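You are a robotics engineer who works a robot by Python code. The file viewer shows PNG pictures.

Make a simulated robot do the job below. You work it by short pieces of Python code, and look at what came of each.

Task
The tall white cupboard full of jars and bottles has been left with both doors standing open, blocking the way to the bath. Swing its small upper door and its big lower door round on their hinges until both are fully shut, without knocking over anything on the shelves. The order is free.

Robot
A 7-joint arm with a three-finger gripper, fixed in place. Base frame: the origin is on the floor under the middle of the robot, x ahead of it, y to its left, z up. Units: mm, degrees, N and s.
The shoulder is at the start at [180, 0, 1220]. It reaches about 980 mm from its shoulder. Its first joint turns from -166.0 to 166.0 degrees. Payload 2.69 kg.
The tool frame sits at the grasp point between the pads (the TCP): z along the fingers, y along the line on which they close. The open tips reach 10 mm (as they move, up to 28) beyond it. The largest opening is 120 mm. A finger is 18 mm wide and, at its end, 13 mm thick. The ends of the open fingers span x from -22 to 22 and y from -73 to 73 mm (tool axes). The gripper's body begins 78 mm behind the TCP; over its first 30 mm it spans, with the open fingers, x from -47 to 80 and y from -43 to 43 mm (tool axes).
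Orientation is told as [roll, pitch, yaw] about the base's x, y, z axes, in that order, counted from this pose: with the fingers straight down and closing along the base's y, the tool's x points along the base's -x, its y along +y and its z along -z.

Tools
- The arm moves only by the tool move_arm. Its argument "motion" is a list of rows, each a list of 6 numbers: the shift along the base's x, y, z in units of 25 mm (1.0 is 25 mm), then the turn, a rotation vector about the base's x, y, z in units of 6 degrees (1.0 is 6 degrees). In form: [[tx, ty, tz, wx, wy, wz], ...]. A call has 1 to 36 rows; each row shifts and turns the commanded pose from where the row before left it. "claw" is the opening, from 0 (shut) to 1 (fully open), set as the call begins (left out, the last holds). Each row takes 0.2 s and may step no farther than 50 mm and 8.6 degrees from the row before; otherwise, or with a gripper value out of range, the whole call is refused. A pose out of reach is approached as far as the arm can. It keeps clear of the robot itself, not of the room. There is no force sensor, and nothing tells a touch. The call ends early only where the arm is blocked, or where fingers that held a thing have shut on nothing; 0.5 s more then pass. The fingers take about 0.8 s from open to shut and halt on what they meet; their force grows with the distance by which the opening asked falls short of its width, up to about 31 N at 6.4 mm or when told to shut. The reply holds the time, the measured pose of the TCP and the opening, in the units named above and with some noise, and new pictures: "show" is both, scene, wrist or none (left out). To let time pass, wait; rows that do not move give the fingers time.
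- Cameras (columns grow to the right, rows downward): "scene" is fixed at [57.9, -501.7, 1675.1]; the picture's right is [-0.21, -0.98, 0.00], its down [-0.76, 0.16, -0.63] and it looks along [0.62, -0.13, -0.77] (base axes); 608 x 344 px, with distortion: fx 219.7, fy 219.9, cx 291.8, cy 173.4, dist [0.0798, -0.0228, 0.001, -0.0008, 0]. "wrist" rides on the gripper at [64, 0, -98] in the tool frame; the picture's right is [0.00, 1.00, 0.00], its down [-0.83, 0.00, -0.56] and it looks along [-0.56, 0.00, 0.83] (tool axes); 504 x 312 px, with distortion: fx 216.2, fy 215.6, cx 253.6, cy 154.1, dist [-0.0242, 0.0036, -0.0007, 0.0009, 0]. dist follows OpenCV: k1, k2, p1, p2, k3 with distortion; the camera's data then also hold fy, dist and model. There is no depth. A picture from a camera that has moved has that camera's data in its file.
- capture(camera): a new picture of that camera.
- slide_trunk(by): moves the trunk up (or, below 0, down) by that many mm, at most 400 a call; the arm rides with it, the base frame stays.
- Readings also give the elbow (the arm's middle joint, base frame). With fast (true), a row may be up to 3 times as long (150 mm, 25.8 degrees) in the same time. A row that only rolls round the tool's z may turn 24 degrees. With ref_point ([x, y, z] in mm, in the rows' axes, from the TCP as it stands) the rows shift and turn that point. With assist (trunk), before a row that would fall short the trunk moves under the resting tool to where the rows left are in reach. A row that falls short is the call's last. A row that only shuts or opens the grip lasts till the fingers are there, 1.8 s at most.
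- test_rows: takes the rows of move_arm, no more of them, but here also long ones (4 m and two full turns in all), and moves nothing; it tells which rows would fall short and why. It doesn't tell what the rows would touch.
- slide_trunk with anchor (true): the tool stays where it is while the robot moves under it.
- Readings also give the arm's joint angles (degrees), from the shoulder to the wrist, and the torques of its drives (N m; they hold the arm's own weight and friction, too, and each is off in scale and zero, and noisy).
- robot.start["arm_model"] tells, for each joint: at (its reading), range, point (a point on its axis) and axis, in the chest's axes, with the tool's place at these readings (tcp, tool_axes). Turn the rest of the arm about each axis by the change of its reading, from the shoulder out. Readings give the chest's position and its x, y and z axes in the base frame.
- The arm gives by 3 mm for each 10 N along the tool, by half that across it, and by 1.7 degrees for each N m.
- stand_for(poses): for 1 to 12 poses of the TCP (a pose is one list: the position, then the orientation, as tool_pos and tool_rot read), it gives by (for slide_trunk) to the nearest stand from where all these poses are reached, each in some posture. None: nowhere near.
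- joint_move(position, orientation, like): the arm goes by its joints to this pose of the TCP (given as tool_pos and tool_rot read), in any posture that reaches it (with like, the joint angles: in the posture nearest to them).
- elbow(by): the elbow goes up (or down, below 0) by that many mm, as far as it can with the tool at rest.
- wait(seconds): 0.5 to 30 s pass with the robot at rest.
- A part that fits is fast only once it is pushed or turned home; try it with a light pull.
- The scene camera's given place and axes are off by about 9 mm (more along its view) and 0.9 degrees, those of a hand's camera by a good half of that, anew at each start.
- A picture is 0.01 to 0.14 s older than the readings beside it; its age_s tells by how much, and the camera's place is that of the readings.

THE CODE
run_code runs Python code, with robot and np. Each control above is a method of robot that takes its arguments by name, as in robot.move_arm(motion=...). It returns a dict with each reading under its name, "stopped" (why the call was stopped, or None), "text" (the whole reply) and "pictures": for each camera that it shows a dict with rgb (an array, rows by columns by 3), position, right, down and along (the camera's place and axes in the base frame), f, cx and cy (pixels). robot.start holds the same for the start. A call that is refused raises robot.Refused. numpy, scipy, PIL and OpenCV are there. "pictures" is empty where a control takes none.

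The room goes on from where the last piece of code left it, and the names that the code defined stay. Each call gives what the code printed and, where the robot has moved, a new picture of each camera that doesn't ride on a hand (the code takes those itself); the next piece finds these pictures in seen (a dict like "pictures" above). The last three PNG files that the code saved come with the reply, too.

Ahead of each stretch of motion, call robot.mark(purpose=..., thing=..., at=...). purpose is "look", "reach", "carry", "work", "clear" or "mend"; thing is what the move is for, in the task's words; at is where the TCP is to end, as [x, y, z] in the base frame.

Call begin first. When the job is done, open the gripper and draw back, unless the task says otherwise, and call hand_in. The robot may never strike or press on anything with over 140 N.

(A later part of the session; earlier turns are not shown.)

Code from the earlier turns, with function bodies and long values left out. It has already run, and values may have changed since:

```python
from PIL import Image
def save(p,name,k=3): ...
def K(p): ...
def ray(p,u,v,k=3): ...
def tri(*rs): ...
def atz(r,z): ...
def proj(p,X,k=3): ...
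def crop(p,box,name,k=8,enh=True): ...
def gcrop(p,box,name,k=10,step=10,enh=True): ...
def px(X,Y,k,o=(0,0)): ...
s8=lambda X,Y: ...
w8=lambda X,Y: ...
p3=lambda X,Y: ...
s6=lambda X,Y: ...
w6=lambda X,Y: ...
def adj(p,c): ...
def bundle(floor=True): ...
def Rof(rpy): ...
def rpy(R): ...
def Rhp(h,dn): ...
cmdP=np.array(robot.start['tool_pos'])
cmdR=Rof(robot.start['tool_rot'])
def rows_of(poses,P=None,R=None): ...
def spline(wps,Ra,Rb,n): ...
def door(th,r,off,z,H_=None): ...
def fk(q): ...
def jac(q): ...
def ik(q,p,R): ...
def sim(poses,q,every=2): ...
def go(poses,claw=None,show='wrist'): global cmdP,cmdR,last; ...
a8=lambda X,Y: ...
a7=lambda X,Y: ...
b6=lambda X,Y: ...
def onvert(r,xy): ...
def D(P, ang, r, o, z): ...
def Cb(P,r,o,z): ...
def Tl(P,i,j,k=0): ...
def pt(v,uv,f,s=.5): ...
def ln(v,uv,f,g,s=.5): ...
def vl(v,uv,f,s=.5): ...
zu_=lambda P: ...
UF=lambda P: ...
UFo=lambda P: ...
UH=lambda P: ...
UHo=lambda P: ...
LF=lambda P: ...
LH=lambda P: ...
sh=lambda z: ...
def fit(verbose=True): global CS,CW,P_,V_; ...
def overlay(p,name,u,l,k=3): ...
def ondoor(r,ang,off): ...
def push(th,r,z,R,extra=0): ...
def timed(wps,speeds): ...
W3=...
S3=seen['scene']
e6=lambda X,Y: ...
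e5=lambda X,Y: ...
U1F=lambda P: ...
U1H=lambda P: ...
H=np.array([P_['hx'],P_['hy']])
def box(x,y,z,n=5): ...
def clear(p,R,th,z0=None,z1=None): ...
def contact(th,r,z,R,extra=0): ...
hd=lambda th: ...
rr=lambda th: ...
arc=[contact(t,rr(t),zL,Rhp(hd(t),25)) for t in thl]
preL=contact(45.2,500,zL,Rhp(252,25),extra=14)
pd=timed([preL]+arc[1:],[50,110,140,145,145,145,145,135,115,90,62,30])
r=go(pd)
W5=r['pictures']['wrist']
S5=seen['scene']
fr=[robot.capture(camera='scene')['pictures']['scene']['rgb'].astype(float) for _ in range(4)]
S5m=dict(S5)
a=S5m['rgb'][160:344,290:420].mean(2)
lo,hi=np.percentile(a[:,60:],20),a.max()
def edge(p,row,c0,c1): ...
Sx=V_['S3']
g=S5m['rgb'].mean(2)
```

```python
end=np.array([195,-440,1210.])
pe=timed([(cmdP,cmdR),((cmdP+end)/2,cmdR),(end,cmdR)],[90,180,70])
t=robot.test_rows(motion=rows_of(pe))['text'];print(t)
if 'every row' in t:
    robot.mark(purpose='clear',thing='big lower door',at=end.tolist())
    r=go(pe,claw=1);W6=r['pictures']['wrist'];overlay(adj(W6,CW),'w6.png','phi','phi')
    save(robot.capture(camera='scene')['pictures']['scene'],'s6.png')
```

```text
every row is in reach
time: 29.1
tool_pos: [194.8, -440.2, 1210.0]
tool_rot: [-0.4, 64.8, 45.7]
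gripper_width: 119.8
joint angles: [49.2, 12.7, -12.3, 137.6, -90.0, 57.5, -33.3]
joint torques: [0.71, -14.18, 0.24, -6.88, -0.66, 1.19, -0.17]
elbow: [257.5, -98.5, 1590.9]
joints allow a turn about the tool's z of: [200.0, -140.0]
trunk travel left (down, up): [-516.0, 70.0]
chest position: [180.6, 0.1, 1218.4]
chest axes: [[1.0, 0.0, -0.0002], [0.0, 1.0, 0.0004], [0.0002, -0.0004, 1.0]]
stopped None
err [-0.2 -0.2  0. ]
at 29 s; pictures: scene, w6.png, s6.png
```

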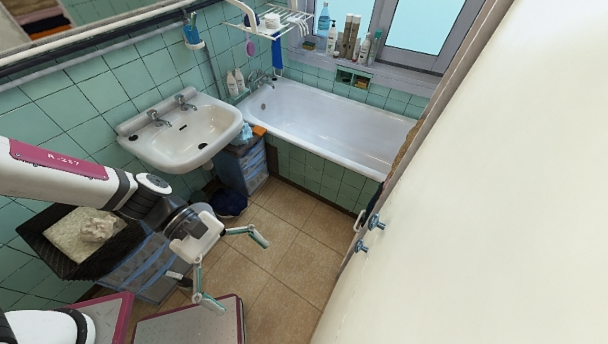

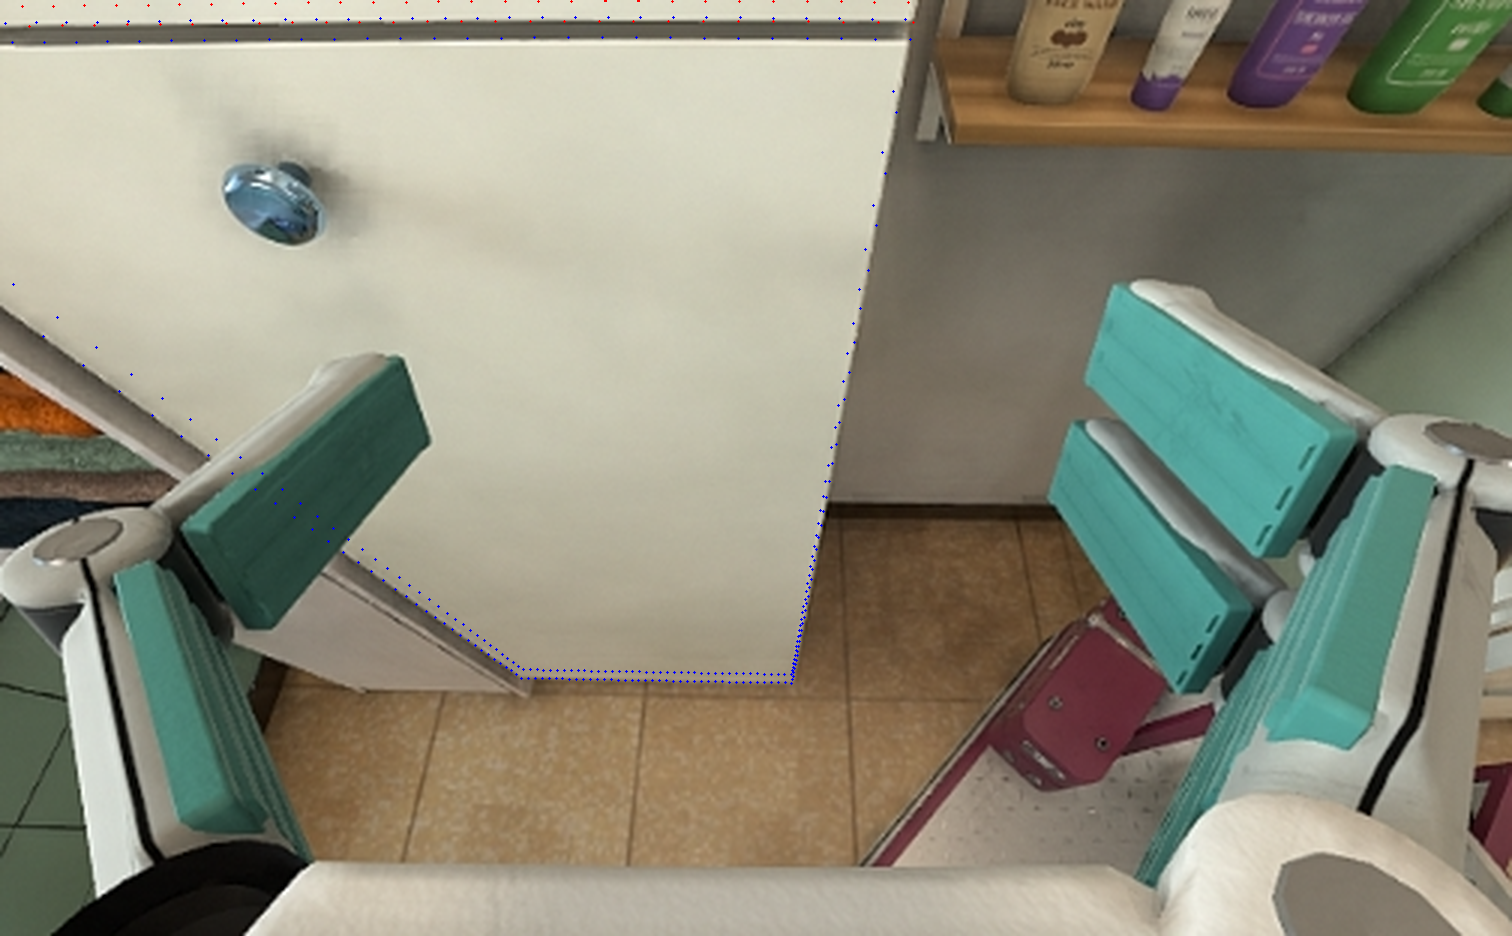

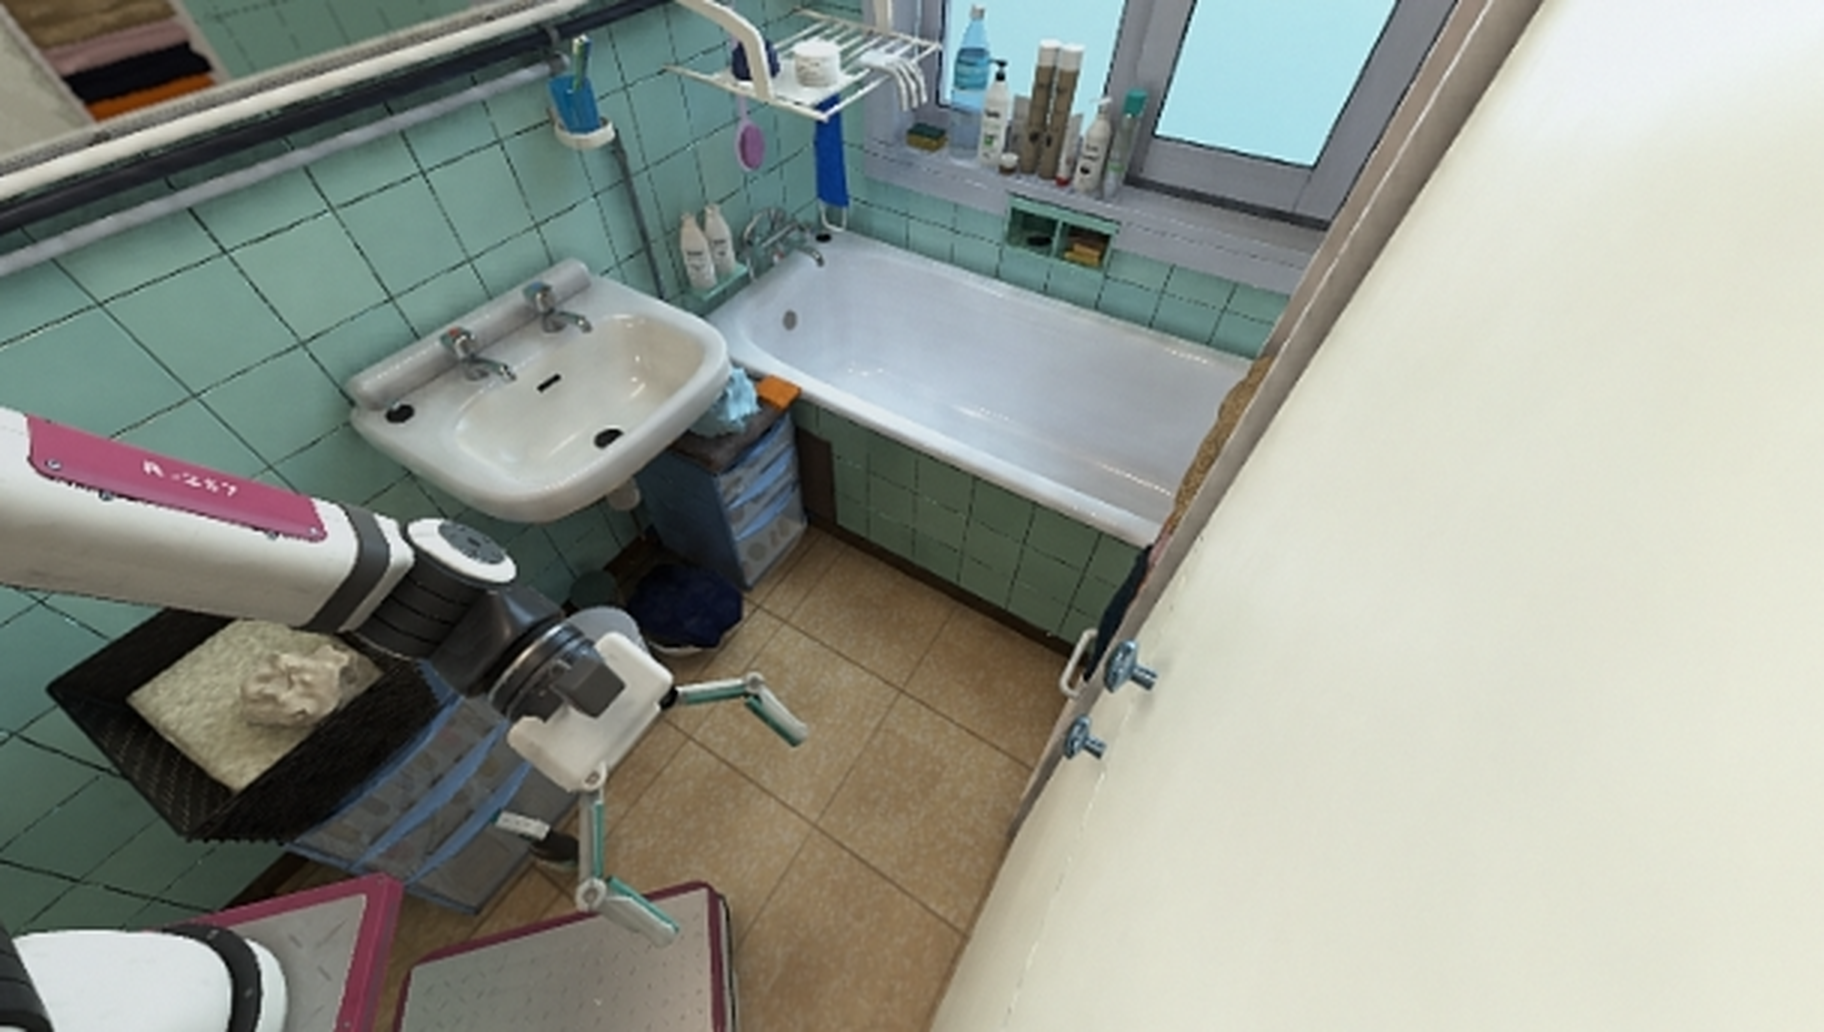

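Request:
hand_in()

```text
Handed in.
```

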